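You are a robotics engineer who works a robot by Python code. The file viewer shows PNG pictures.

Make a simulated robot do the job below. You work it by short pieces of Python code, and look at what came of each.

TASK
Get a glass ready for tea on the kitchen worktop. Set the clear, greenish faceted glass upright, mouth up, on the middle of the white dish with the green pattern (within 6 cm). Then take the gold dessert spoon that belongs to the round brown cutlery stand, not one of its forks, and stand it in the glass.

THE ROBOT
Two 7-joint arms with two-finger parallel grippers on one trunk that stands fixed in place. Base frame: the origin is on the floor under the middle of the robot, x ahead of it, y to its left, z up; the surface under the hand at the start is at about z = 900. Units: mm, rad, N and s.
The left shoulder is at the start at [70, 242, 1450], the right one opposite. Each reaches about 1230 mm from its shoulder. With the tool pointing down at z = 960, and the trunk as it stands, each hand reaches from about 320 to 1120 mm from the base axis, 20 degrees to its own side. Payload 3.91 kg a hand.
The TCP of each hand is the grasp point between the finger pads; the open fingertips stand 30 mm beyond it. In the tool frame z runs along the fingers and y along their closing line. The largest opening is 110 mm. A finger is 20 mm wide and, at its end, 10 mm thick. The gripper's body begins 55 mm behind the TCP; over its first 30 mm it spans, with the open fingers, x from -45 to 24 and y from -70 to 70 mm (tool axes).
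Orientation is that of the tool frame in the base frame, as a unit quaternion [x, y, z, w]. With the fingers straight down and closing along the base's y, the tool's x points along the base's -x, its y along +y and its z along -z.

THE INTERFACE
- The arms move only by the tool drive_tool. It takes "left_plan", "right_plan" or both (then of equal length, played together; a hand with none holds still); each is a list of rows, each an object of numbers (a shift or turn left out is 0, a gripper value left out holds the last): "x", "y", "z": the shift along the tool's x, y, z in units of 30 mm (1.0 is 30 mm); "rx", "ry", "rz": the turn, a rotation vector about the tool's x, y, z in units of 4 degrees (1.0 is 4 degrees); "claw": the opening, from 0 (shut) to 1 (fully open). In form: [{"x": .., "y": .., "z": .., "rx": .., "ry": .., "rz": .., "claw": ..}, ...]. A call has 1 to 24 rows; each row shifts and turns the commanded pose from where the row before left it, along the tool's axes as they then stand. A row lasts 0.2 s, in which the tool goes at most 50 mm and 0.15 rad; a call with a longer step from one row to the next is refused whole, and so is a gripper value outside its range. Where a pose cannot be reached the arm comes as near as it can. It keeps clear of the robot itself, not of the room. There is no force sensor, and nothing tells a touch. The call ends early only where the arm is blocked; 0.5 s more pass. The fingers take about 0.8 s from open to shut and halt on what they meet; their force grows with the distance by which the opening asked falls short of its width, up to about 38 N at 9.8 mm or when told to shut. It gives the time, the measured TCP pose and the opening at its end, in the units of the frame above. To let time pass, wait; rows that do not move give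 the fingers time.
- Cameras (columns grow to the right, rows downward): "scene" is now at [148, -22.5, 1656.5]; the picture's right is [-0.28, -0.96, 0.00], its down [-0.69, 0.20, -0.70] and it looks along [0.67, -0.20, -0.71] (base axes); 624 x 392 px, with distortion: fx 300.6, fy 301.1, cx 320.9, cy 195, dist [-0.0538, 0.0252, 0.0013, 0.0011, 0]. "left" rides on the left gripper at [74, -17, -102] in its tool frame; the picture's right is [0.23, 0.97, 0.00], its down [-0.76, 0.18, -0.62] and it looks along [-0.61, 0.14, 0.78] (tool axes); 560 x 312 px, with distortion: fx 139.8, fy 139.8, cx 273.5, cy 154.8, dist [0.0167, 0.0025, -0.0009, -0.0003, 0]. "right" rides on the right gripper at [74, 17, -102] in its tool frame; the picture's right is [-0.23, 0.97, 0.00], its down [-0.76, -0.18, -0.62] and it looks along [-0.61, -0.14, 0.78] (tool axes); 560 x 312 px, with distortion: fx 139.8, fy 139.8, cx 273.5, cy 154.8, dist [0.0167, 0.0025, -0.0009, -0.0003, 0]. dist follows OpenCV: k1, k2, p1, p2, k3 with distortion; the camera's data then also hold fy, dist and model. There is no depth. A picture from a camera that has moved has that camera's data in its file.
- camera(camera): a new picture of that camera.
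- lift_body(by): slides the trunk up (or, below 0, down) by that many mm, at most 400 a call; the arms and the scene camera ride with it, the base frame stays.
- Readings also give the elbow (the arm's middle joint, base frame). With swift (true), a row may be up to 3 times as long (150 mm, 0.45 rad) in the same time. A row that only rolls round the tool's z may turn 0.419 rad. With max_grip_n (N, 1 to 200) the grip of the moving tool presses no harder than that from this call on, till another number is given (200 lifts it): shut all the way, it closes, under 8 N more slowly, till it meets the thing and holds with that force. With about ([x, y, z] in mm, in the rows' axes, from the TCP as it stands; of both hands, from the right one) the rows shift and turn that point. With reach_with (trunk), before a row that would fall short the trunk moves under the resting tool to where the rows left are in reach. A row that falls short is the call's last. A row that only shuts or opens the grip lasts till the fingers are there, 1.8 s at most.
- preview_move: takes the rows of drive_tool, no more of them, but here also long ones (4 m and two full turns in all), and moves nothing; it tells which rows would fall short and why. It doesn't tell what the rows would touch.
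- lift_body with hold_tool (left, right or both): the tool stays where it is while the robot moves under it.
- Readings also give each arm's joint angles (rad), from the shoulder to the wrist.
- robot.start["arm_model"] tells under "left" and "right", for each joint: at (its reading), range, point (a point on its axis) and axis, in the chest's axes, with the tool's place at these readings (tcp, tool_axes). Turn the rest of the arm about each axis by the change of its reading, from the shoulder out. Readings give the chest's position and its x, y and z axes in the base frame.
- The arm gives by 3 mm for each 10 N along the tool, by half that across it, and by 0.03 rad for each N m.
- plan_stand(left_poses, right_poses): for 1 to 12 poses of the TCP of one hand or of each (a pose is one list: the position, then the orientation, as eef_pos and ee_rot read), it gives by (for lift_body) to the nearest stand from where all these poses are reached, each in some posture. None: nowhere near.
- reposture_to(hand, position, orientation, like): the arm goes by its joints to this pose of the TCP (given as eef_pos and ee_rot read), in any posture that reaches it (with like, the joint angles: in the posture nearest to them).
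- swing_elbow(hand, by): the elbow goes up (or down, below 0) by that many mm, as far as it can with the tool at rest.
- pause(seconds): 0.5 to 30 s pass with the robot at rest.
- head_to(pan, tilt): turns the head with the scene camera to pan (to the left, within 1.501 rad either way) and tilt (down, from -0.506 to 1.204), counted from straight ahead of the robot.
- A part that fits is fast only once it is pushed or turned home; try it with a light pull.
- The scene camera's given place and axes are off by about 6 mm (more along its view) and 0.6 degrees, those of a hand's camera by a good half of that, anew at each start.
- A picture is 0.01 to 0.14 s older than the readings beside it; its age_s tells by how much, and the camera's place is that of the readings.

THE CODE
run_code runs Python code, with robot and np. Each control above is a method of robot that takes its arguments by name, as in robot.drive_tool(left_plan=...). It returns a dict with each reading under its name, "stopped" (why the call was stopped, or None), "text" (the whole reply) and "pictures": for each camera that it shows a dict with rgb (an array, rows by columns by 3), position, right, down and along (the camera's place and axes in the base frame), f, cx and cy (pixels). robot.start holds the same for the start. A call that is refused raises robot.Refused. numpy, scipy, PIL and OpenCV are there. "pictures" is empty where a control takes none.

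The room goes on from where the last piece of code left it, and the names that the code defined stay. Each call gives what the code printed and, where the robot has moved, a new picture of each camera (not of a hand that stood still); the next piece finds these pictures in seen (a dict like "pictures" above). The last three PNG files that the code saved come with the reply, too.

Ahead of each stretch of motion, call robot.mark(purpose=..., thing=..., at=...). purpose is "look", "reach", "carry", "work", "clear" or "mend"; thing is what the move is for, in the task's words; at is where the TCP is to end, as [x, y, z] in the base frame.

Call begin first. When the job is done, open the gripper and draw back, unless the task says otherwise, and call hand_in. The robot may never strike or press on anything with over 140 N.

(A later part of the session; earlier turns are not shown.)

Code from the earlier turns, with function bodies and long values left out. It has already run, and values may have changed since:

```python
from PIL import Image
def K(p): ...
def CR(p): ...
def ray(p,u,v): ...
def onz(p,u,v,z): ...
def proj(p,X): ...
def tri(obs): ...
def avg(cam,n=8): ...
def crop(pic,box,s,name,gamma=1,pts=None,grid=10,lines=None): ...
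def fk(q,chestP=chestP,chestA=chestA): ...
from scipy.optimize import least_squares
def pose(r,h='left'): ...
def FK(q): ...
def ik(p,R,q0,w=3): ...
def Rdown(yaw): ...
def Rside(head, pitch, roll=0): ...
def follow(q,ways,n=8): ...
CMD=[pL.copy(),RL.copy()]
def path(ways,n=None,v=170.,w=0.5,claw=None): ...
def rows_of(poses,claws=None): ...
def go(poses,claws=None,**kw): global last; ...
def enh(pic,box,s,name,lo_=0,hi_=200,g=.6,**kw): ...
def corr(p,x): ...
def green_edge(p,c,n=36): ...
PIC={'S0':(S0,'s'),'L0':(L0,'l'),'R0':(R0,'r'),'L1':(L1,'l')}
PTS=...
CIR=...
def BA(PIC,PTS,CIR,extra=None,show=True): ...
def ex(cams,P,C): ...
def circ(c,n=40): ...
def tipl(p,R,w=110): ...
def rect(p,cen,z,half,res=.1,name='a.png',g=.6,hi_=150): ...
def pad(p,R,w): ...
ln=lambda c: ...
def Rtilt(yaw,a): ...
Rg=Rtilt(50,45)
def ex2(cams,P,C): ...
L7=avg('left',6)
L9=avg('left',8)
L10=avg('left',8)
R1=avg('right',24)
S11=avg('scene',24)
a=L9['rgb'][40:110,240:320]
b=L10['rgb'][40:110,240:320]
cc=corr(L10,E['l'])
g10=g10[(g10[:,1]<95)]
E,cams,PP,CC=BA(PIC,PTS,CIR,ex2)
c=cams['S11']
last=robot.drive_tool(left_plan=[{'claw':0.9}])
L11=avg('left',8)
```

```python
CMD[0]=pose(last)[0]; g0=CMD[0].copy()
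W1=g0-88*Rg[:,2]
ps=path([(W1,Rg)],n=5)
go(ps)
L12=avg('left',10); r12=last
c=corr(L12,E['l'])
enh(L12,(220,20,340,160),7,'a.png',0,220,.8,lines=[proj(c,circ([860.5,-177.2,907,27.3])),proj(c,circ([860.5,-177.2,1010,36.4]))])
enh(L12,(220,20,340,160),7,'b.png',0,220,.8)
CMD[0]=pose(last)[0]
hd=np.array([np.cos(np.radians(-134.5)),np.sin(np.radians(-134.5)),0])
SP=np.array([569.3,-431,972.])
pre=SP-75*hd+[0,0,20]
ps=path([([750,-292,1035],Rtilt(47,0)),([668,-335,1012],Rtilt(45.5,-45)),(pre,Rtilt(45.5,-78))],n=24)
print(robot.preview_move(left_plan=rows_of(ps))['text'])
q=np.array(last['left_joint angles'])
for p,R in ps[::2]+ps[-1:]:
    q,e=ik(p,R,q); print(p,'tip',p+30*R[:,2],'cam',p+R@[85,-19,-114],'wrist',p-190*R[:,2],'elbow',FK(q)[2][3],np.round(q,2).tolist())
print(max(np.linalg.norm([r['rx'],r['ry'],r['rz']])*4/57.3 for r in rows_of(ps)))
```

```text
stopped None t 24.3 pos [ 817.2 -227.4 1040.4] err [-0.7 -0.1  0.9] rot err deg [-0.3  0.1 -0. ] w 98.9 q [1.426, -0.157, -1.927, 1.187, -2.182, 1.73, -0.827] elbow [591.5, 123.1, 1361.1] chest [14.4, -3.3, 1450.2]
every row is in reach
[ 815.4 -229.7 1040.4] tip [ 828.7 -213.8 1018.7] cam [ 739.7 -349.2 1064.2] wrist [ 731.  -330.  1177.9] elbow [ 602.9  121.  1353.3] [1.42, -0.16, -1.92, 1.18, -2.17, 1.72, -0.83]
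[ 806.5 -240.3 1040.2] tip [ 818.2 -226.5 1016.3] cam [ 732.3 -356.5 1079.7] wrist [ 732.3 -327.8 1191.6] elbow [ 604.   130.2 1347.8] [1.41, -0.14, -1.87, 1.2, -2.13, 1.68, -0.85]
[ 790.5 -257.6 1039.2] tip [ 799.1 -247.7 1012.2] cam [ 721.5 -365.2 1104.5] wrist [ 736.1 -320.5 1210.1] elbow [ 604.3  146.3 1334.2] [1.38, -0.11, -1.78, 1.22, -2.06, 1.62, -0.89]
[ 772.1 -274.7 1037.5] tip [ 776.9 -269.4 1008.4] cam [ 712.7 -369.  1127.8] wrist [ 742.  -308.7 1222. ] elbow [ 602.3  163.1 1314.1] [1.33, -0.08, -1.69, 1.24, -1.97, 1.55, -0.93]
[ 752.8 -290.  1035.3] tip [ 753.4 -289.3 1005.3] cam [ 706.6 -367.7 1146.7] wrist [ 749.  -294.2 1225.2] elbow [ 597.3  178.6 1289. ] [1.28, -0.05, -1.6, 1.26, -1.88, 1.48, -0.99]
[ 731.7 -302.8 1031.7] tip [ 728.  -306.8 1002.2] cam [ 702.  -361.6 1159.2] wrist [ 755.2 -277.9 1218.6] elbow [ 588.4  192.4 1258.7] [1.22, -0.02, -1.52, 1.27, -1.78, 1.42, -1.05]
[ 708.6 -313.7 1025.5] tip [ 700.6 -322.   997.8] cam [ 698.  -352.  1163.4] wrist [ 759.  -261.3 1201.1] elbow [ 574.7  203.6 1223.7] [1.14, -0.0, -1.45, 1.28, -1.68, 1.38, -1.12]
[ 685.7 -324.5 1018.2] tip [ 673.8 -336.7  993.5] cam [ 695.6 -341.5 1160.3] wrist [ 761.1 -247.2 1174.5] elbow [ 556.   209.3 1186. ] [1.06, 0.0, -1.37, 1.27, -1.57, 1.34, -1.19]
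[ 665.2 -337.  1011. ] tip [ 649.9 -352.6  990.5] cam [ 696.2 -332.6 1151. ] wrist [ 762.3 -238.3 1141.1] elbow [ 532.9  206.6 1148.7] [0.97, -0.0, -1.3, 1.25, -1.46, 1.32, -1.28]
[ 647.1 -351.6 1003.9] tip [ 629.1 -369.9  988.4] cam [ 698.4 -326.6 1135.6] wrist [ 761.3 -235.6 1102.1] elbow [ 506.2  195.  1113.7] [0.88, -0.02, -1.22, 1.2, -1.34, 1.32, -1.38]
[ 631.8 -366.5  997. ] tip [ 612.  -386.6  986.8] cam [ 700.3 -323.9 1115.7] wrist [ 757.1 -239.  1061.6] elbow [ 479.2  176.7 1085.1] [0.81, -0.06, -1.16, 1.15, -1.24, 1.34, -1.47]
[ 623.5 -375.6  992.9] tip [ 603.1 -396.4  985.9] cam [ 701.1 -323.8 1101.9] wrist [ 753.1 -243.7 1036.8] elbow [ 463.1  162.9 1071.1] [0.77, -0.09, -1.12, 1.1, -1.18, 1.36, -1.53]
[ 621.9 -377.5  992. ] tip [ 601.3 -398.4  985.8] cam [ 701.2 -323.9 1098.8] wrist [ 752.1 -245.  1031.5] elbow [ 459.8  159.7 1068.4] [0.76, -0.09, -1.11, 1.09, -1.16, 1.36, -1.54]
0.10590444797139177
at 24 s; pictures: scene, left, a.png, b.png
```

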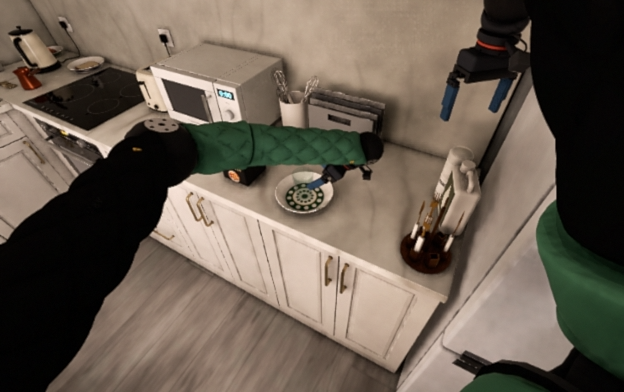

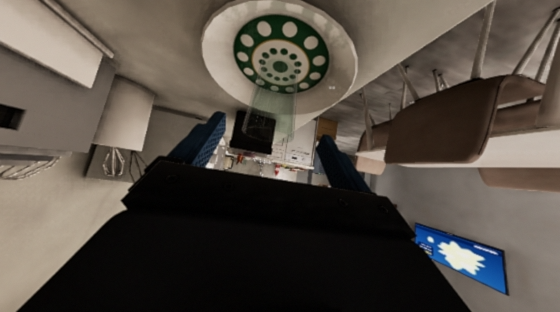

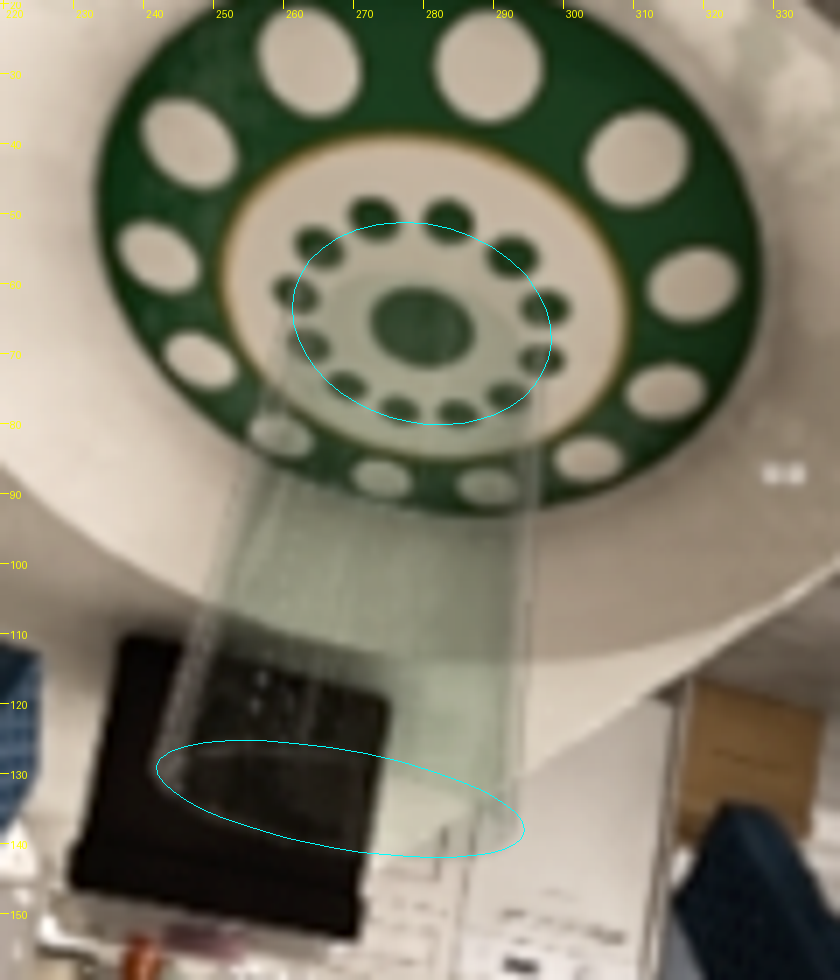

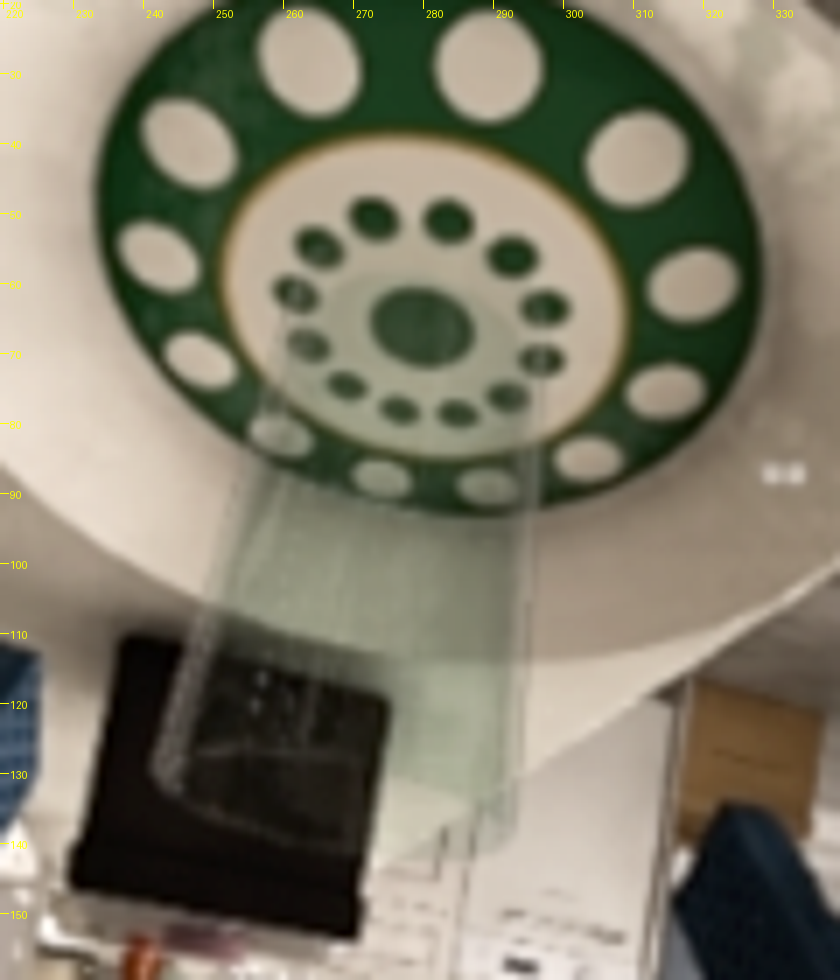

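```python
ps=path([([750,-292,1035],Rtilt(47,0)),([668,-335,1012],Rtilt(45.5,-45)),(pre,Rtilt(45.5,-78))],n=20)
robot.mark(purpose='reach',thing='the gold dessert spoon',at=pre.tolist())
go(ps,claws=[None]*5+[0.34]*15)
L13=avg('left',12); S13=avg('scene',12); R13=avg('right',12); r13=last
c=corr(L13,E['l'])
enh(L13,(200,0,350,180),6,'a.png',0,220,.6,pts=proj(c,[PP[k] for k in ('sp_htop','fn_htop','fr_htop','sock1','sock2')]+[[569.3,-431.2,950]]))
enh(R13,(245,10,385,130),7,'b.png',0,200,.6)
```

```text
stopped None t 28.5 pos [ 623.3 -378.6  994.2] err [ 1.4 -1.1  2.2] rot err deg [-0.1  0.3 -0.1] w 37.2 q [0.771, -0.084, -1.133, 1.094, -1.129, 1.351, -1.546] elbow [456.8, 163.2, 1076.3] chest [13.9, -2.9, 1450.6]
at 29 s; pictures: scene, left, a.png, b.png
```

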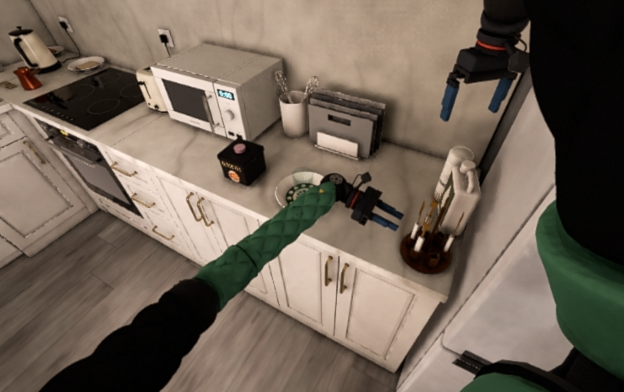

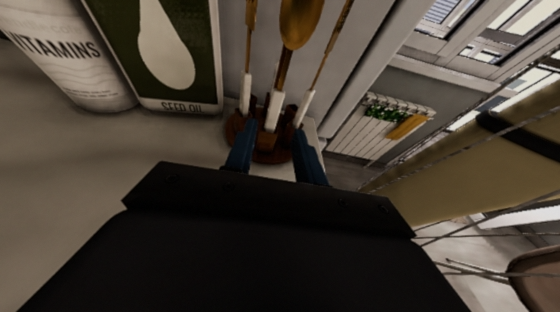

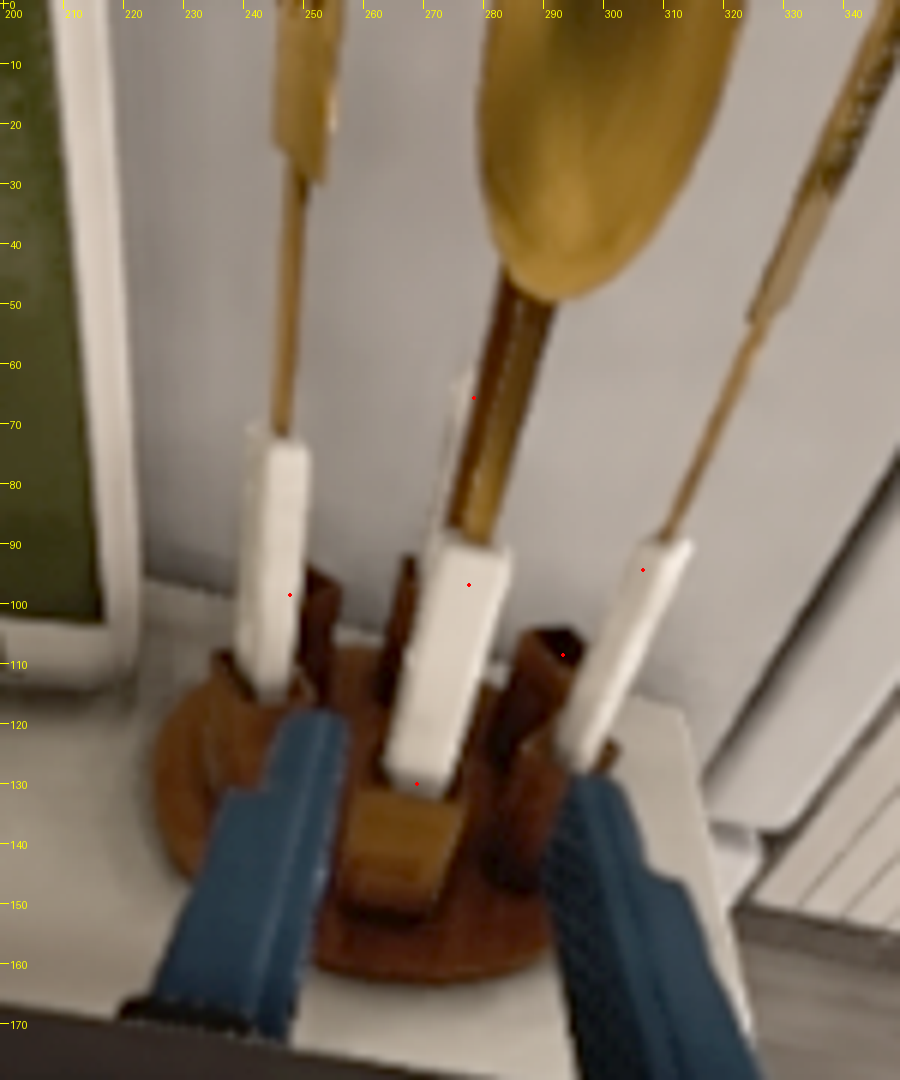

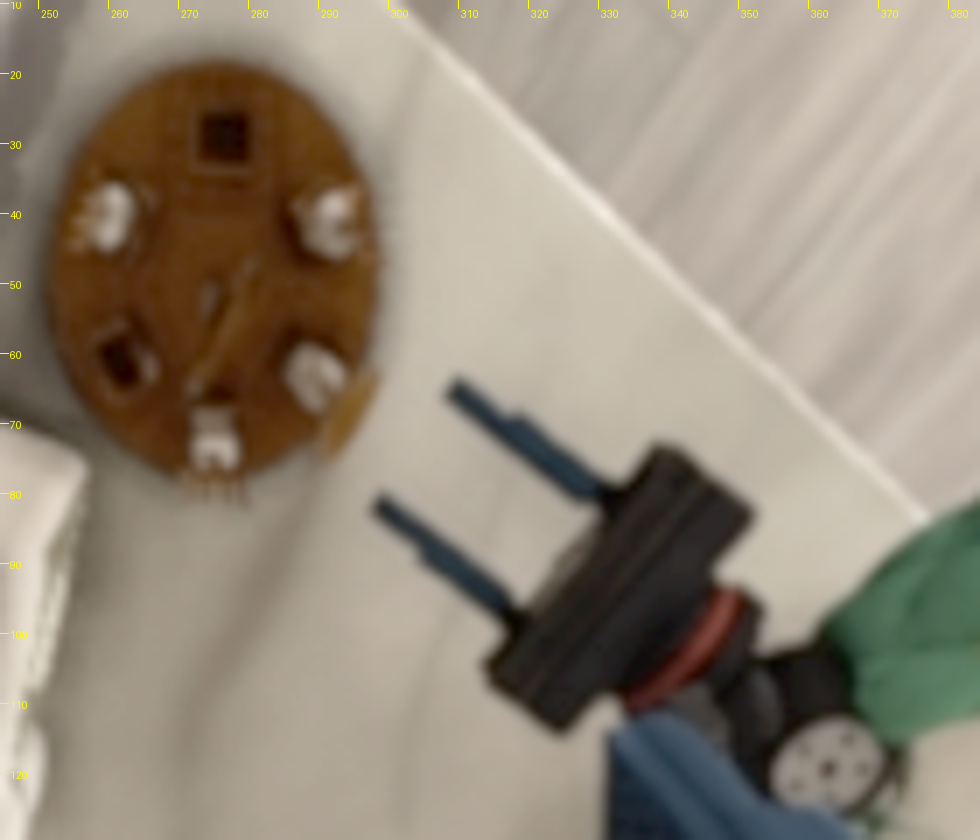

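```python
PIC['L13']=(L13,'l');PIC['R13']=(R13,'r');PIC['S13']=(S13,'s');PIC['L12']=(L12,'l')
PTS['sp_htop'][1].extend([('L13',277.7,89.3),('R13',289.8,63.3)])
PTS['fn_htop'][1].extend([('L13',310.2,89.7),('R13',291.7,41.7)])
PTS['sock1'][1].extend([('L13',293,106.3),('R13',276.3,29.2)])
PTS['dishc'][1].append(('L12',279.7,65.8))
p13,Rp13=pose(r13)
def ex3(cams,P,C):
    a=proj(cams['R13'],[p13+Rp13@[0,23,30],p13+Rp13@[0,-23,30]])-[(309.3,64.5),(298.6,81.4)]
    return ex2(cams,P,C)+list(a.ravel()/.6)
E,cams,PP,CC=BA(PIC,PTS,CIR,ex3)
c=cams['L13']
def onplane(c,u,v,p0,n): d=ray(c,u,v); return c['position']+d*((p0-c['position'])@n)/(d@n)
H=PP['sp_htop']; lat=Rp13[:,1]
for nm,uv,off in (('htop L',(271.3,89),7),('htop R',(284.5,91.2),7),('hlow L',(263.7,126),7),('hlow R',(274.8,128.5),7),('sock L',(258,130.5),11),('sock R',(276.7,133),11),('sock bot',(264,152),11),('bowl low',(291,49.5),3),('bowl L',(278.7,15),3),('bowl R',(323,3),3)):
    X=onplane(c,*uv,H-off*hd,hd); print(nm,X,'lateral %.1f'%((X-H)@lat))
print('handle top in tool',Rp13.T@(H-p13))
enh(S13,(315,160,465,280),7,'a.png',0,220,.6,lines=[proj(cams['S13'],l) for l in tipl(p13,Rp13,37.2)])
enh(L13,(220,60,330,180),8,'b.png',0,220,.6,lines=[proj(c,l) for l in pad(p13,Rp13,37.2)],pts=proj(c,[H,[H[0],H[1],955]]))
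```

```text
s [4.35, 0.68, -9.98, 0.1, 0.03, -0.22]
l [1.13, 1.14, 3.12, 0.17, 0.1, -0.07]
r [0.75, 0.75, 1.88, -0.15, 0.23, 0.34]
boxfb [974.1   7.1 902.7] +- [0.9 0.9 0.9] rms 0.9
knob [1054.4    8.1 1019.5] +- [1.4 1.2 1.6] rms 0.4
boxrb [1055.1  -72.2  902.8] +- [1.1 0.9 0.9] rms 1.4
dishc [ 860.9 -177.4  903.9] +- [0.8 0.8 0.6] rms 1.1
sock1 [ 490.6 -455.9  954.2] +- [1.2 1.1 1.1] rms 0.7
sock2 [ 548.7 -513.3  954.8] +- [1.3 1.5 2.3] rms 0.3
sp_htop [ 568.5 -434.3 1008.4] +- [1.1 1.1 0.9] rms 1.3
sp_tip [ 570.1 -430.9 1103.4] +- [1.3 1.3 1.8] rms 1.1
fn_htop [ 523.7 -422.  1008. ] +- [1.1 1.1 0.9] rms 1.4
fr_htop [ 503.4 -501.7 1008.6] +- [1.3 1.6 2.1] rms 1.0
green [ 860.9 -177.4  905.    67.9] +- [0.8 0.8 0.5 0.2] rms 0.4
drim [ 860.7 -176.5  933.5   99.7] +- [0.8 0.8 0.8 0.2] rms 1.3
grim [ 985.6  -59.8 1005.    36.2] +- [0.8 0.7 0.7 0.2] rms 1.6
gbase [985.6 -59.7 902.2  27.2] +- [0.8 0.8 1.  0.5] rms 0.7
grim2 [ 984.7  -67.1 1005.1   36.3] +- [1.  1.2 0.7 0.3] rms 0.4
gbase2 [984.5 -67.2 902.2  27.4] +- [1.  1.1 1.  0.6] rms 0.8
stand [ 537.  -470.9  904.4   76.1] +- [1.3 1.3 3.9 0.8] rms 0.5
extra [-0.3 -0.5 -0.9  0.4 -0.1  0.2 -0.5  1.8  0.3  0.2 -0.2  0.4  0.5  0.3 -1.9  1.2 -0.7 -1.2]
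htop L [ 579.3 -435.  1010.6] lateral -8.2
htop R [ 568.8 -424.7 1011.8] lateral 6.5
hlow L [ 579.  -434.7  958.4] lateral -7.9
hlow R [ 567.7 -423.6  958.2] lateral 8.0
sock L [ 586.5 -436.5  951.9] lateral -14.4
sock R [ 567.7 -418.1  954.3] lateral 11.8
sock bot [ 575.1 -425.3  909.1] lateral 1.4
bowl low [ 569.2 -430.7 1048.2] lateral 2.1
bowl L [ 581.  -442.3 1066.8] lateral -14.4
bowl R [ 559.  -420.7 1080.2] lateral 16.5
handle top in tool [29.7 -0.  73.6]
at 29 s; pictures: a.png, b.png
```

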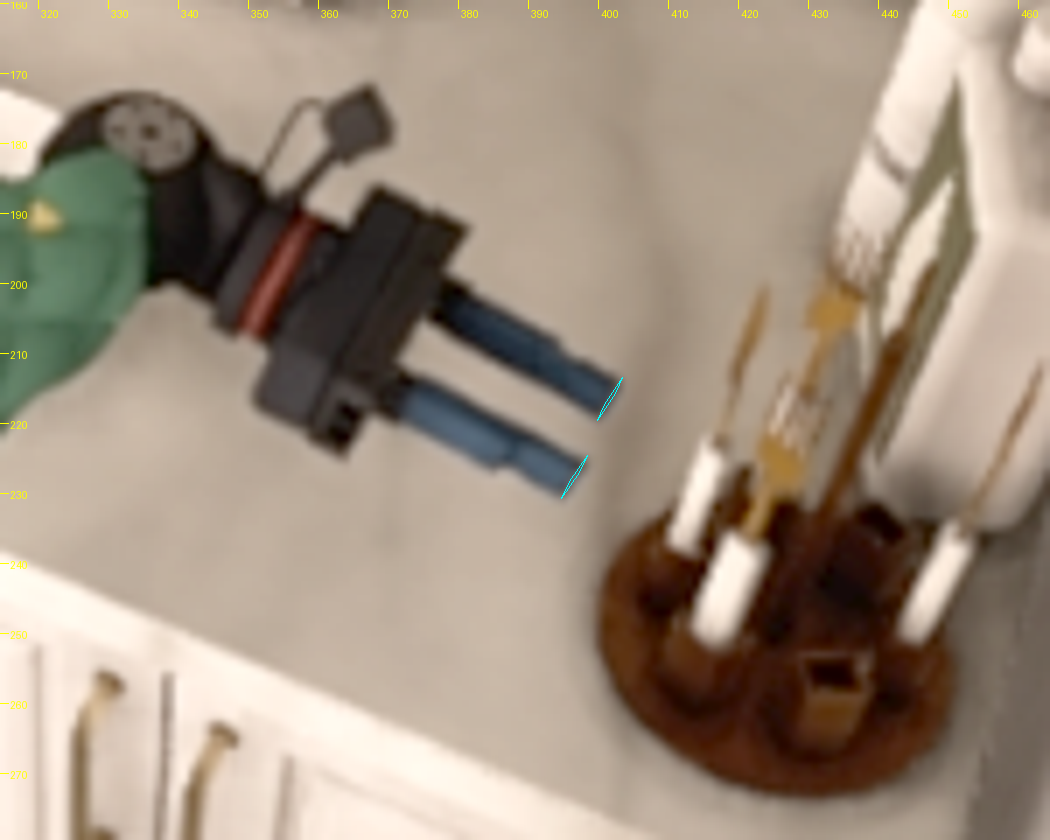

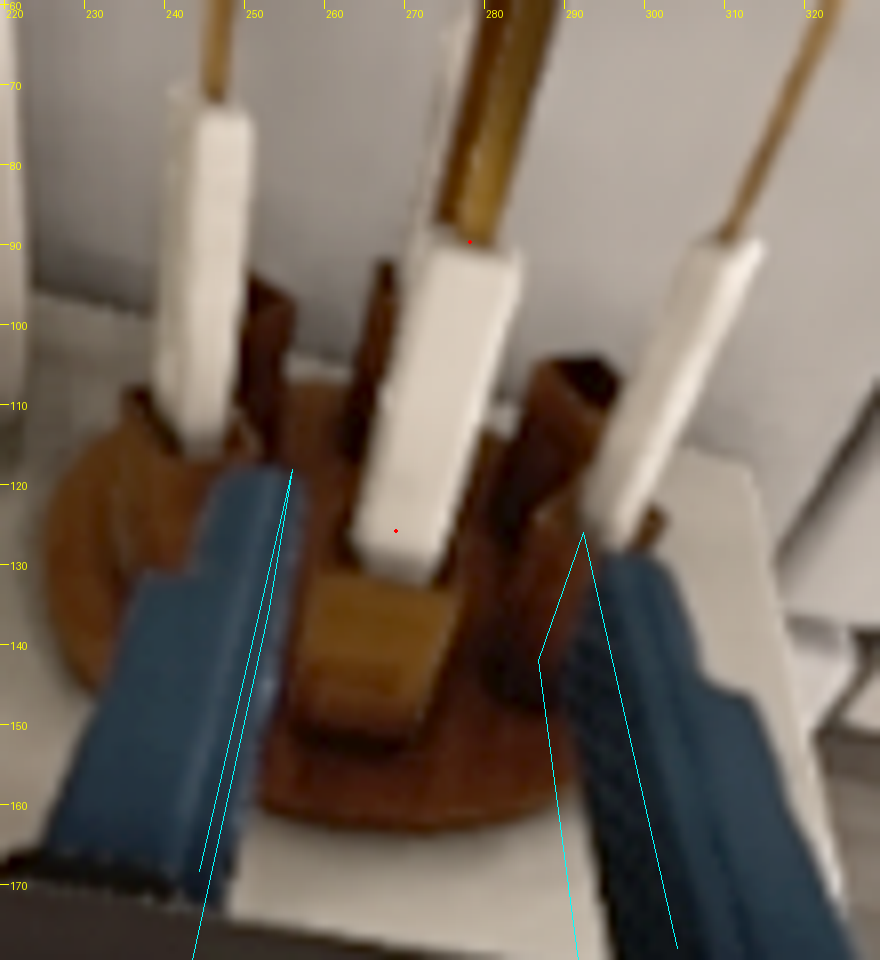

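```python
CMD[0]=pose(last)[0]
Rs=Rside(-134.5,3)
GS=np.array([568.6,-433.8,972.5])-12*hd-1.6*Rs[:,1]
ps=path([(GS-30*hd+[0,0,6],Rside(-134.5,7)),(GS,Rs)],n=7)
robot.mark(purpose='reach',thing='the gold dessert spoon',at=GS.tolist())
go(ps,claws=[0.29]*7)
L14=avg('left',10); S14=avg('scene',10); R14=avg('right',10); r14=last
enh(L14,(210,40,350,190),6,'a.png',0,220,.6)
enh(S14,(325,160,465,280),7,'b.png',0,220,.6)
enh(R14,(245,10,385,130),7,'c.png',0,200,.6)
```

```text
stopped None t 30.3 pos [ 578.4 -426.   971.5] err [ 0.2  0.4 -1. ] rot err deg [-0.1  0.   0.2] w 32.5 q [0.688, -0.168, -1.112, 1.012, -1.073, 1.344, -1.637] elbow [419.5, 120.5, 1054.4] chest [12.7, -3.5, 1449.3]
at 30 s; pictures: scene, left, a.png, b.png, c.png
```

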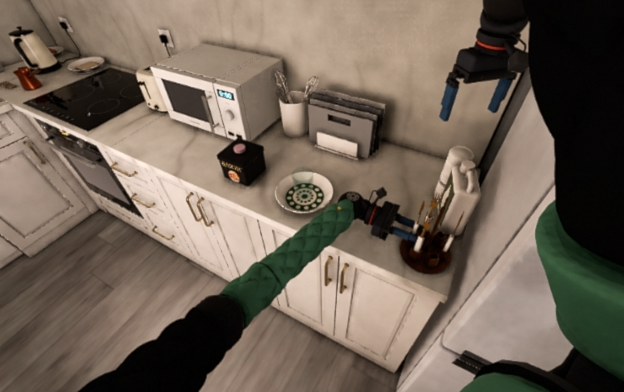

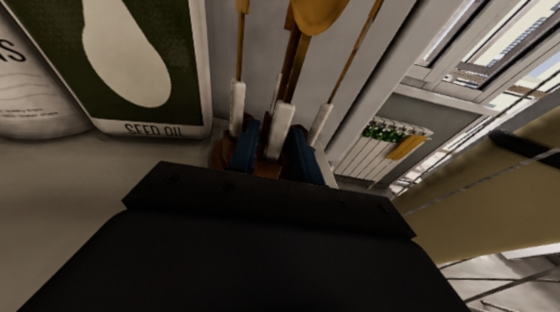

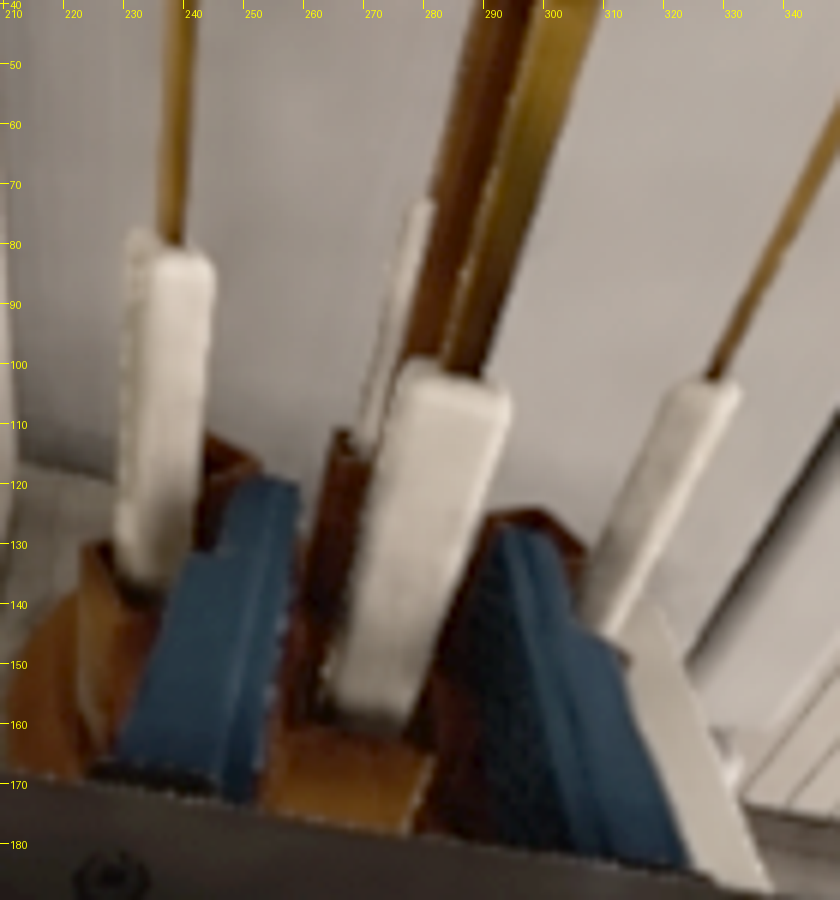

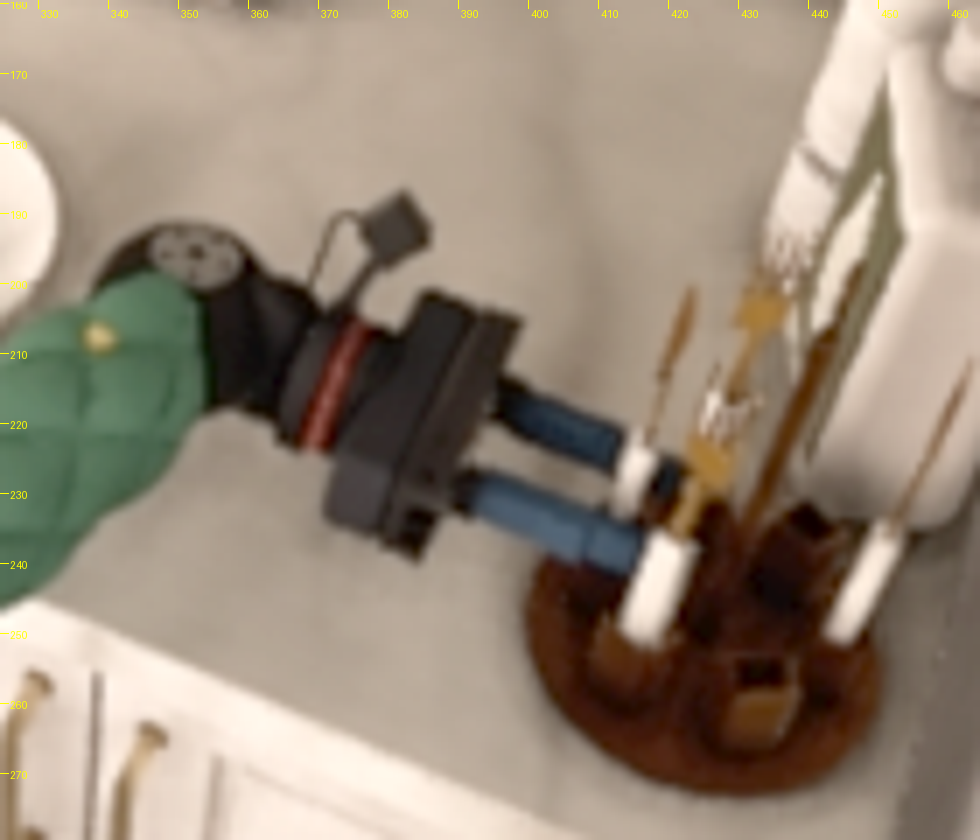

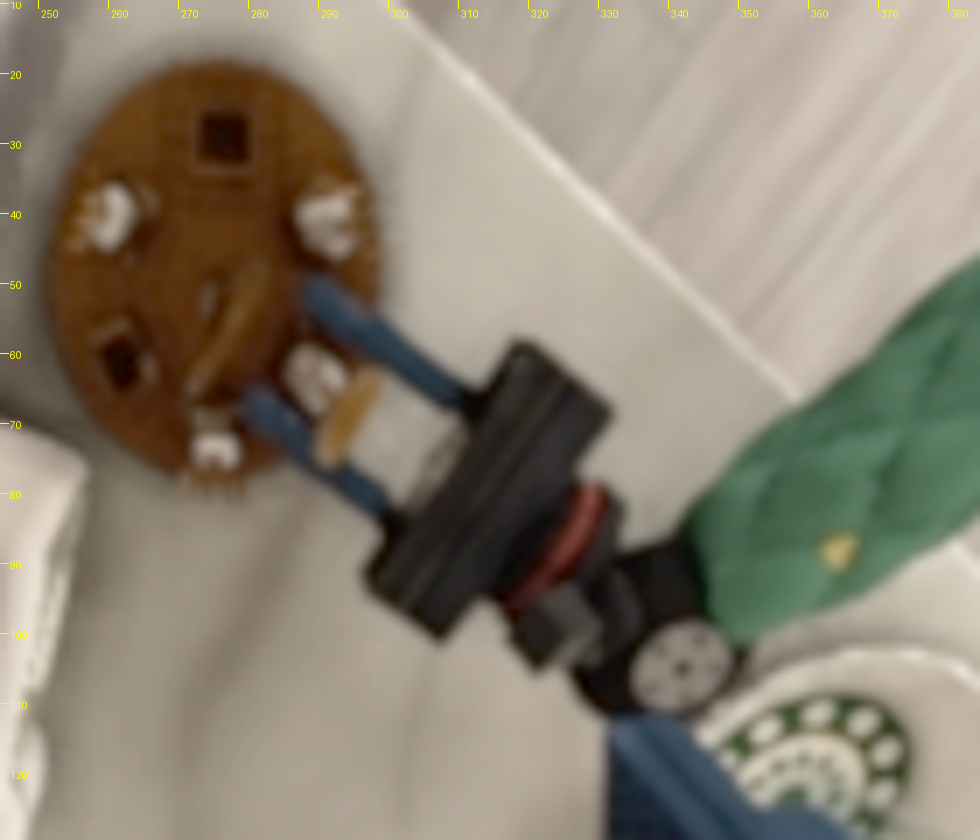

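```python
last=robot.drive_tool(left_plan=[{'claw':0.0}]); print(last['clock'],last['left_width'],last['left_eef_pos']); r15=last
L15=avg('left',6)
if 9<last['left_width']<20:
    CMD[0]=pose(last)[0]; g0=CMD[0].copy()
    ps=path([(g0+[0,0,68],Rs)],n=7)
    robot.mark(purpose='carry',thing='the gold dessert spoon',at=(g0+[0,0,68]).tolist())
    go(ps)
L16=avg('left',10); S16=avg('scene',12); R16=avg('right',12); r16=last
a=L15['rgb'][0:190,210:370];b=L16['rgb'][0:190,210:370]
Image.fromarray(((np.hstack([a,b])/255.)**.6*255).astype(np.uint8)).resize((1280,760),Image.BICUBIC).save('a.png')
enh(S16,(340,150,470,280),7,'b.png',0,220,.6)
enh(R16,(245,10,385,130),7,'c.png',0,200,.6)
```

```text
30.9 14.1 [576.6, -424.9, 971.8]
stopped None t 32.8 pos [ 578.1 -425.8 1039.5] err [ 1.5 -0.9 -0.3] rot err deg [-0.1  0.   0. ] w 14.1 q [0.714, -0.141, -1.093, 1.154, -1.08, 1.309, -1.503] elbow [431.3, 133.7, 1060.9] chest [12.6, -4.3, 1449.4]
at 33 s; pictures: scene, left, a.png, b.png, c.png
```

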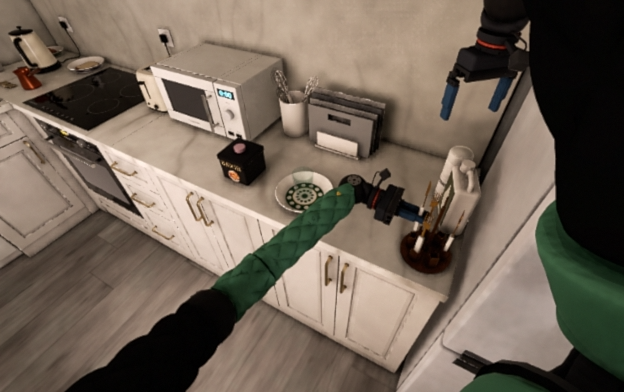

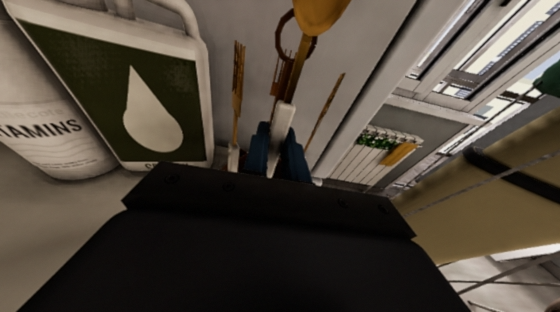

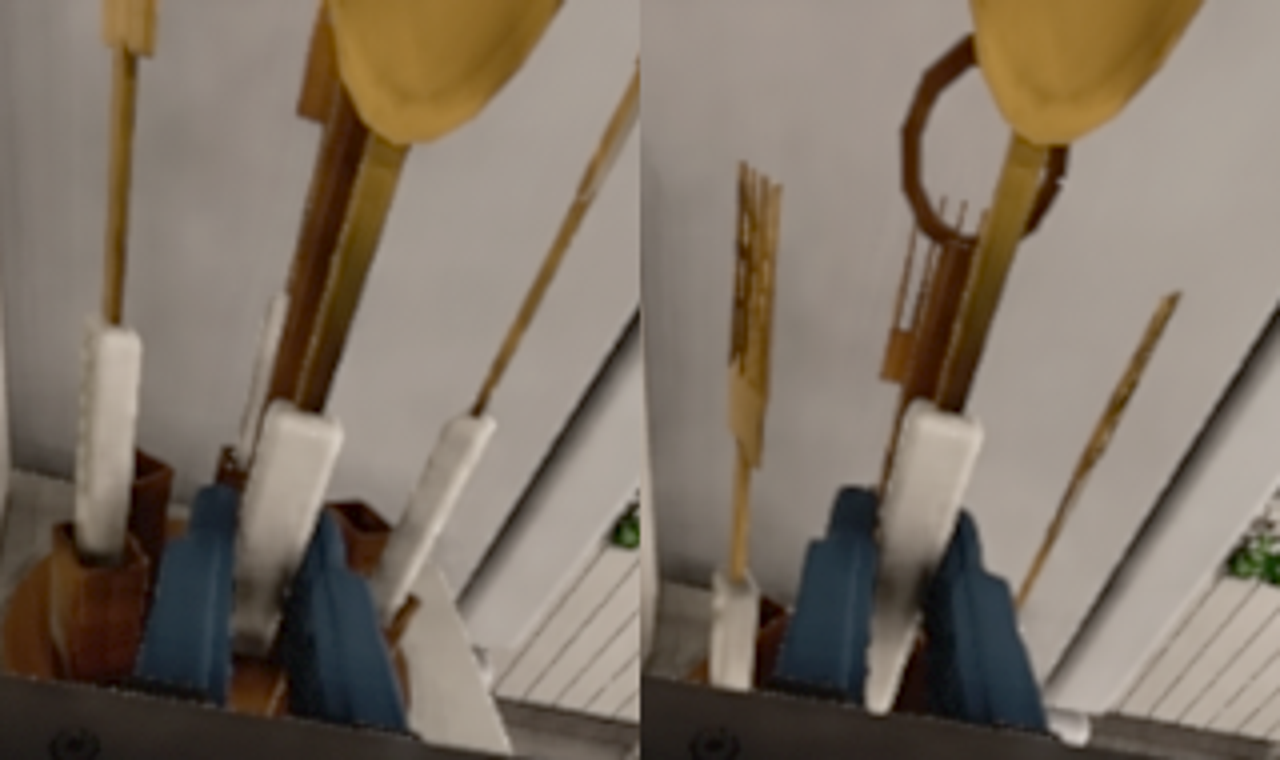

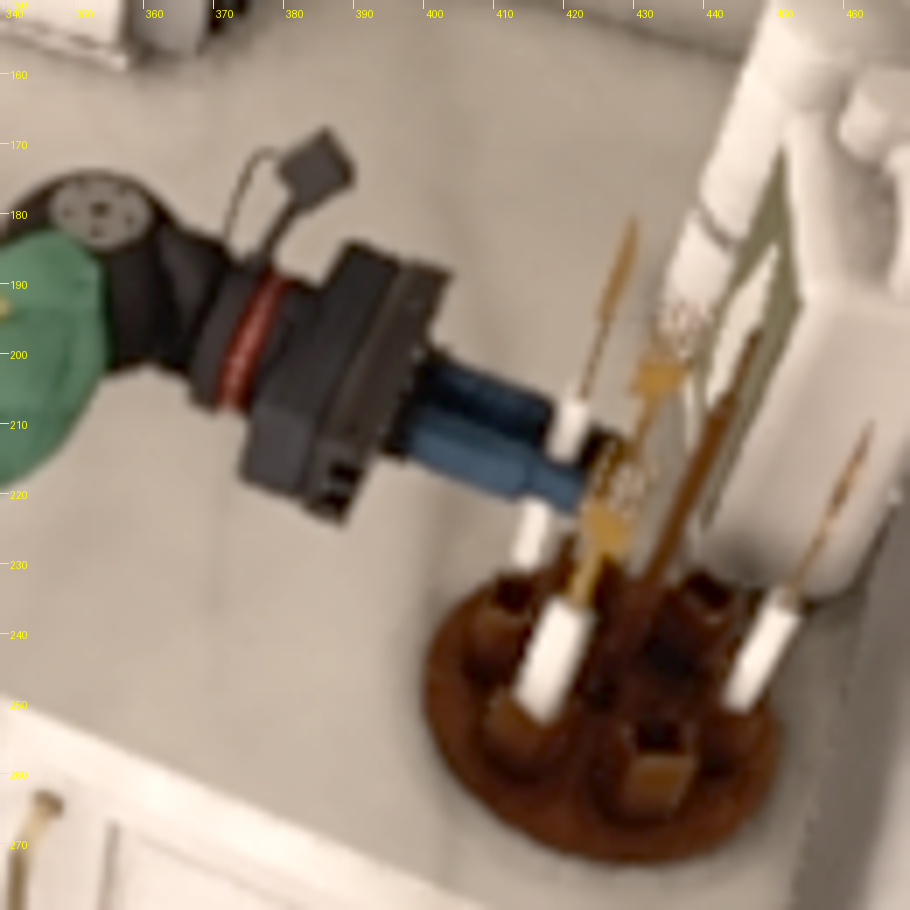

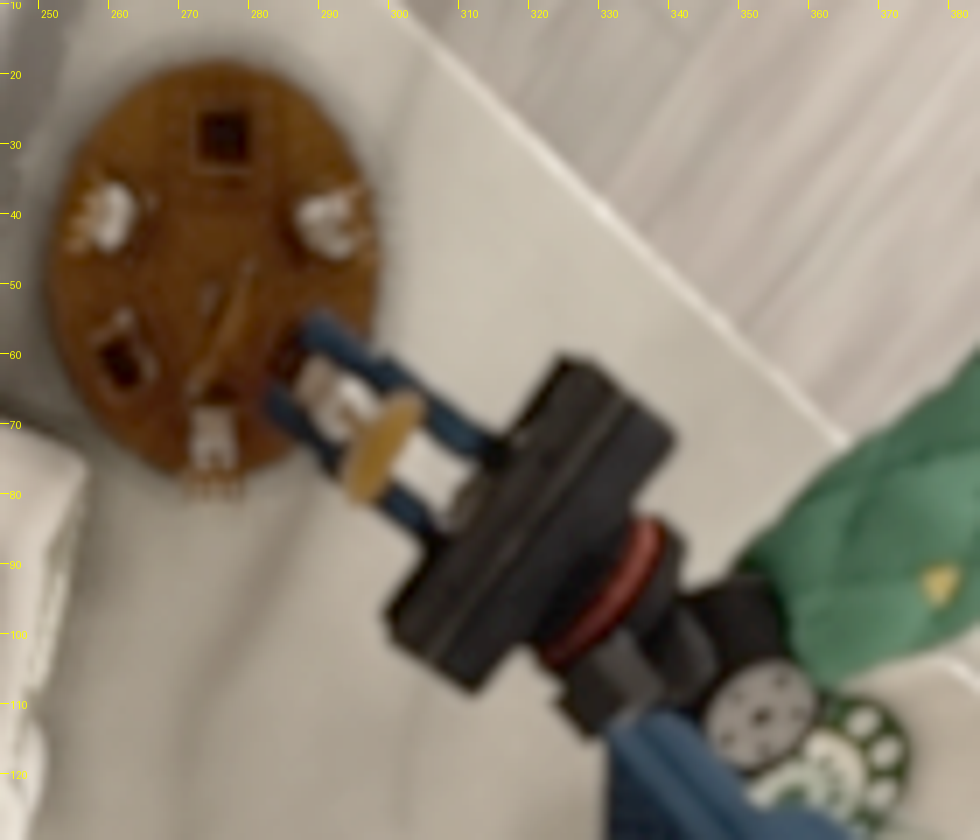

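```python
p16,Rp16=pose(r16); cS=corr(S16,E['s']); cR=corr(R16,E['r']); cL=corr(L16,E['l'])
X,e=tri([(cS,430.1,180.7),(cR,299.7,73.5)]); print('tip',X,e,Rp16.T@(X-p16))
X2,e=tri([(cS,414.7,230),(cL,269.7,175.5)]); print('end',X2,e,Rp16.T@(X2-p16))
X3,e=tri([(cS,421.7,207.3),(cL,285.5,103)]); print('htop',X3,e,Rp16.T@(X3-p16))
print('tip from before',Rs.T@(PP['sp_tip']-pose(r15)[0]))
def fitc(obs,c0,fix):
    def f(x):
        c=np.array(c0,float); c[[i for i in range(4) if i not in fix]]=x; rs=[]
        for cam,uvs in obs:
            U=proj(cam,circ(c,720))
            rs+=[np.linalg.norm(U-uv,axis=1).min() for uv in uvs]
        return rs
    s=least_squares(f,[c0[i] for i in range(4) if i not in fix],diff_step=1e-3,x_scale=1.); return s.x,np.round(s.fun,1)
print('inner floor',fitc([(corr(L7,E['l']),[(279,62.5),(283,96.7),(257,78),(307,85),(265,91),(297,93)]),(cams['L6'],[(277,49.5),(266,53),(290,53.5)])],[984.6,-67.1,914,24],[0,1]))
print('rim now',fitc([(cams['L12'],[(241.2,129.5),(246,134),(256,138),(268,140.8),(285,142.3),(293,139),(258,125.8)])],[861,-178,1011,36.3],[3]))
for uv in [(316,146),(359,159)]: print('boards',onz(cams['S0'],*uv,903))
enh(S16,(270,140,340,220),11,'a.png',0,230,.9,lines=[proj(cS,circ([861,-178,1011.5,36.3]))])
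```

```text
tip [ 570.1 -430.2 1169.6] [array([0.4, 0.3]), array([0.4, 0.5])] [130.4   2.5   2.2]
end [ 562.4 -428.7  988.1] [array([ 0.2, -0.1]), array([0.2, 0.5])] [-50.6   9.3  15.6]
htop [ 568.9 -431.  1076.9] [array([ 0.3, -0.3]), array([0.6, 1.3])] [37.8  2.9  8.3]
tip from before [131.8   0.4   2. ]
inner floor (array([908.1,  23.8]), array([0.9, 0.3, 0.2, 0.5, 0.8, 1.4, 1.1, 0.3, 0.7]))
rim now (array([ 861.6, -178.2, 1010.5]), array([0.1, 0.1, 0.1, 0.1, 0.5, 0.2, 0.4]))
boards [1131.7 -294.   903. ]
boards [1000.3 -435.9  903. ]
at 33 s; pictures: a.png
```

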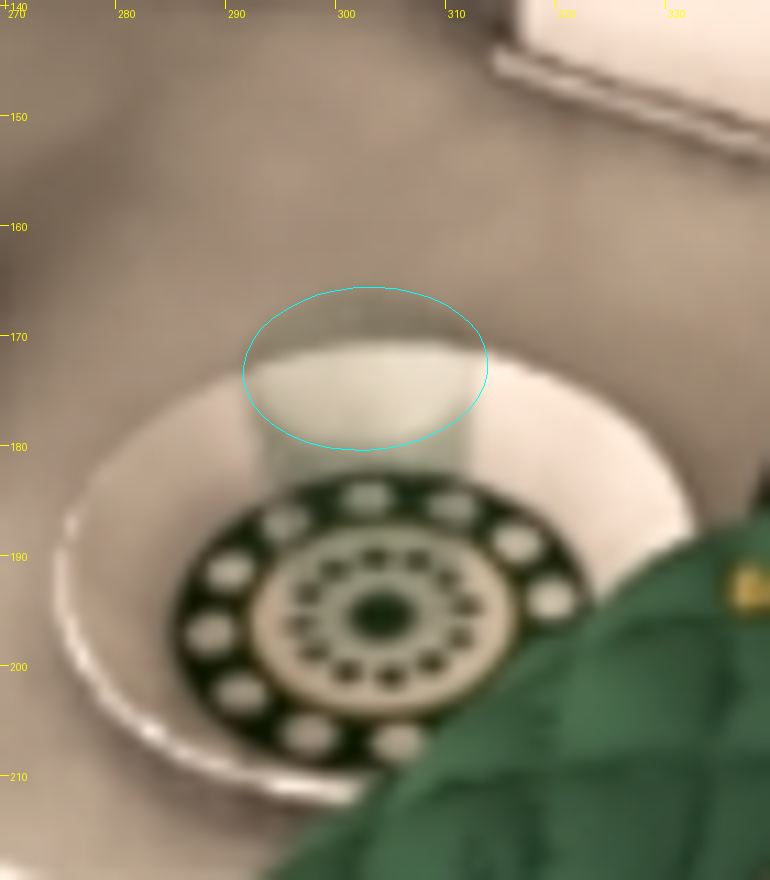

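```python
TIP=np.array([131,0.5,2.]); GC=np.array([861.4,-178.0])
CMD[0]=pose(last)[0]; save=[CMD[0].copy(),CMD[1].copy()]
h2=np.array([0,-1.,0])
Rc=Rside(-90,8,-180); C_=np.r_[GC,1036]-3*h2-Rc@TIP
full=path([([606,-397,1056],Rside(-134,3,-3)),([655,-352,1090],Rside(-126,4,-40)),([750,-272,1145],Rside(-108,6,-110)),(C_,Rc)],n=33,w=0.7)
rws=rows_of(full); print([round(np.linalg.norm([r['rx'],r['ry'],r['rz']])*4/57.3,3) for r in rws]); print([round(np.linalg.norm([r['x'],r['y'],r['z']])*30) for r in rws])
q=np.array(last['left_joint angles'])
for i,(p,R) in enumerate(full):
    q,e=ik(p,R,q)
    if i%2==0: print(i,p,'tip',p+R@TIP,'end',p+R@[-52,0,15],'cam',p+R@[95,-19,-114],'wrist',p-190*R[:,2],'elb',FK(q)[2][3],np.round(q[4:],2).tolist())
print(robot.preview_move(left_plan=rows_of(full[1::2]+full[-1:]))['text'])
```

```text
[np.float64(0.007), np.float64(0.011), np.float64(0.017), np.float64(0.032), np.float64(0.062), np.float64(0.101), np.float64(0.13), np.float64(0.145), np.float64(0.15), np.float64(0.147), np.float64(0.14), np.float64(0.133), np.float64(0.128), np.float64(0.123), np.float64(0.12), np.float64(0.117), np.float64(0.116), np.float64(0.115), np.float64(0.115), np.float64(0.116), np.float64(0.118), np.float64(0.12), np.float64(0.121), np.float64(0.123), np.float64(0.124), np.float64(0.125), np.float64(0.125), np.float64(0.119), np.float64(0.1), np.float64(0.081), np.float64(0.062), np.float64(0.043), np.float64(0.024)]
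[7, 12, 15, 15, 14, 14, 13, 12, 12, 13, 13, 13, 13, 13, 13, 13, 13, 13, 13, 13, 13, 13, 13, 13, 13, 13, 13, 13, 11, 9, 7, 5, 3]
0 [ 582.3 -421.4 1041.9] tip [ 576.4 -428.  1172.7] end [ 573.5 -429.9  989.2] cam [ 672.6 -357.4 1142.6] wrist [ 715.1 -285.9 1051.9] elb [ 442.8  134.1 1058.7] [-1.08, 1.31, -1.5]
2 [ 599.5 -403.5 1052. ] tip [ 596.2 -412.6 1182.7] end [ 589.7 -411.   999.3] cam [ 691.4 -340.9 1152.1] wrist [ 731.8 -267.4 1062. ] elb [ 451.3  147.3 1063.2] [-1.06, 1.33, -1.46]
4 [ 618.2 -385.4 1064.1] tip [ 623.8 -402.7 1193.9] end [ 605.  -389.9 1011.8] cam [ 715.2 -326.9 1161.8] wrist [ 748. -247. 1074.] elb [ 461.   163.1 1068.9] [-1.04, 1.33, -1.36]
6 [ 635.4 -369.4 1076.4] tip [ 663.5 -404.8 1199.4] end [ 613.9 -367.2 1026.8] cam [ 744.6 -318.9 1165.3] wrist [ 758.5 -225.  1086.9] elb [ 471.1  184.7 1075.1] [-1.01, 1.28, -1.12]
8 [ 651.  -355.5 1087.4] tip [ 707.3 -408.9 1193. ] end [ 619.1 -346.8 1044.6] cam [ 773.9 -310.8 1160.2] wrist [ 764.7 -203.8 1100. ] elb [ 481.9  209.  1083.7] [-0.98, 1.21, -0.82]
10 [ 668.9 -339.8 1099.2] tip [ 750.3 -403.3 1179.8] end [ 627.8 -327.7 1066. ] cam [ 801.5 -295.1 1151.8] wrist [ 772.5 -181.3 1114.7] elb [ 494.   234.3 1095.7] [-0.96, 1.13, -0.52]
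12 [ 686.6 -324.4 1111.3] tip [ 787.1 -389.7 1164.2] end [ 638.9 -312.1 1089. ] cam [ 824.  -274.2 1143. ] wrist [ 780.1 -160.  1129.4] elb [ 505.3  258.  1109.5] [-0.93, 1.06, -0.26]
14 [ 704.4 -309.2 1123.1] tip [ 817.8 -370.1 1147.3] end [ 652.4 -299.1 1111.9] cam [ 841.4 -250.1 1133.9] wrist [ 787.8 -139.6 1143. ] elb [ 515.4  280.  1124.1] [-0.9, 0.99, -0.01]
16 [ 722.5 -294.1 1133.6] tip [ 842.6 -346.3 1129.5] end [ 668.8 -287.8 1133.7] cam [ 854.4 -224.  1124. ] wrist [ 795.8 -120.  1154.3] elb [ 523.9  300.1 1138.8] [-0.86, 0.93, 0.21]
18 [ 741.2 -278.9 1142. ] tip [ 861.5 -320.  1110.1] end [ 688.3 -277.5 1153.2] cam [ 862.9 -197.  1112.6] wrist [ 804.3 -100.9 1162.4] elb [ 530.6  318.3 1152.6] [-0.82, 0.87, 0.42]
20 [ 760.7 -263.6 1148.1] tip [ 874.2 -292.5 1089.3] end [ 711.4 -267.3 1170.1] cam [ 867.1 -170.1 1099.8] wrist [ 813.4  -82.1 1167.1] elb [ 535.8  334.6 1165.3] [-0.77, 0.82, 0.63]
22 [ 780.9 -248.3 1153.6] tip [ 880.3 -265.1 1069.9] end [ 738.1 -257.1 1185.5] cam [ 866.5 -144.3 1088.7] wrist [ 822.7  -63.8 1170.9] elb [ 540.5  349.7 1178.3] [-0.71, 0.77, 0.83]
24 [ 801.6 -233.  1158.5] tip [ 880.3 -238.6 1053.8] end [ 768.  -246.4 1198.7] cam [ 861.9 -120.  1081.1] wrist [ 831.9  -46.2 1174.9] elb [ 545.4  364.1 1193.1] [-0.64, 0.71, 1.03]
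26 [ 822.9 -217.7 1162.4] tip [ 875.4 -213.6 1042.4] end [ 800.7 -235.  1208.6] cam [ 854.5  -97.9 1078.5] wrist [ 841.4  -29.4 1180. ] elb [ 551.3  377.5 1211.1] [-0.58, 0.65, 1.24]
28 [ 842.1 -204.2 1164.8] tip [ 868.7 -193.3 1037. ] end [ 831.  -224.3 1213.8] cam [ 847.6  -80.4 1081.1] wrist [ 850.6  -15.6 1185.7] elb [ 557.8  388.1 1230.8] [-0.52, 0.6, 1.43]
30 [ 854.8 -195.4 1165.7] tip [ 863.7 -180.7 1035.9] end [ 851.3 -216.9 1215.3] cam [ 843.5  -69.9 1085.2] wrist [ 857.4   -7.  1190.2] elb [ 562.6  393.9 1245.8] [-0.48, 0.58, 1.55]
32 [ 860.9 -191.3 1166. ] tip [ 861.4 -175.  1036. ] end [ 860.9 -213.3 1215.4] cam [ 841.9  -65.1 1087.8] wrist [ 860.9   -3.1 1192.4] elb [ 565.1  396.2 1253.6] [-0.47, 0.56, 1.61]
every row is in reach
at 33 s; pictures: scene
```

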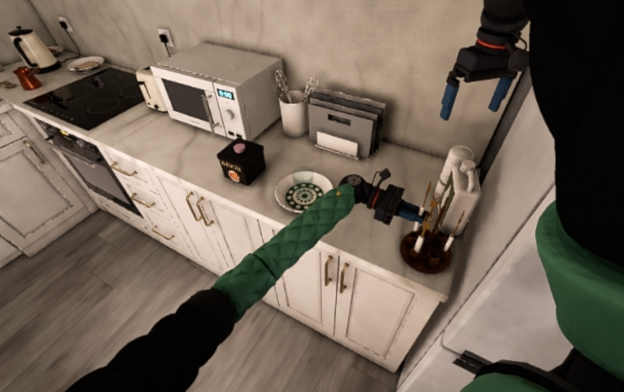

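```python
CMD[0],CMD[1]=save[0].copy(),save[1].copy()
s1=path([([608,-395,1056],Rside(-134,3,-6)),([648,-358,1086],Rside(-128,4,-34))],n=8,w=0.7)
CMD[0],CMD[1]=s1[-1]
s2=path([([750,-272,1145],Rside(-109,6,-107)),(C_,Rc)],n=24,w=0.7)
m2=max(np.linalg.norm([r['rx'],r['ry'],r['rz']])*4/57.3 for r in rows_of(s2))
CMD[0],CMD[1]=save[0].copy(),save[1].copy()
m1=max(np.linalg.norm([r['rx'],r['ry'],r['rz']])*4/57.3 for r in rows_of(s1)); print(m1,m2)
if max(m1,m2)<0.149:
    robot.mark(purpose='carry',thing='the gold dessert spoon',at=C_.tolist())
    go(s1)
    if not last['stopped'] and last['left_width']>10: go(s2)
    L17=avg('left',10); S17=avg('scene',12); R17=avg('right',12); r17=last
    p,R=pose(last); cS=corr(S17,E['s']); cL=corr(L17,E['l']); rim=circ([*GC,1010.5,36.3])
    enh(S17,(255,90,355,220),8,'a.png',0,230,.7,lines=[proj(cS,rim)],pts=proj(cS,[p+R@TIP]))
    enh(L17,(190,0,400,190),5,'b.png',0,230,.7,pts=proj(cL,[p+R@[37.8,2.9,8.3]]))
    enh(R17,(320,90,440,210),8,'c.png',0,230,.7)
```

```text
0.11168918772080524 0.1338223225784335
stopped None t 34.9 pos [ 647.3 -357.8 1085.4] err [-0.7  0.2 -0.6] rot err deg [-0.1  0.3  0.2] w 14.1 q [0.801, -0.005, -1.096, 1.253, -0.986, 1.223, -0.857] elbow [470.5, 207.7, 1085.4] chest [14.0, -2.7, 1448.8]
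stopped None t 40.9 pos [ 860.  -191.3 1165.8] err [-0.9 -0.  -0.2] rot err deg [0.  0.1 0. ] w 14.1 q [1.182, 0.36, -1.443, 1.372, -0.478, 0.562, 1.623] elbow [551.4, 400.0, 1257.4] chest [15.1, -0.2, 1448.4]
at 41 s; pictures: scene, left, a.png, b.png, c.png
```

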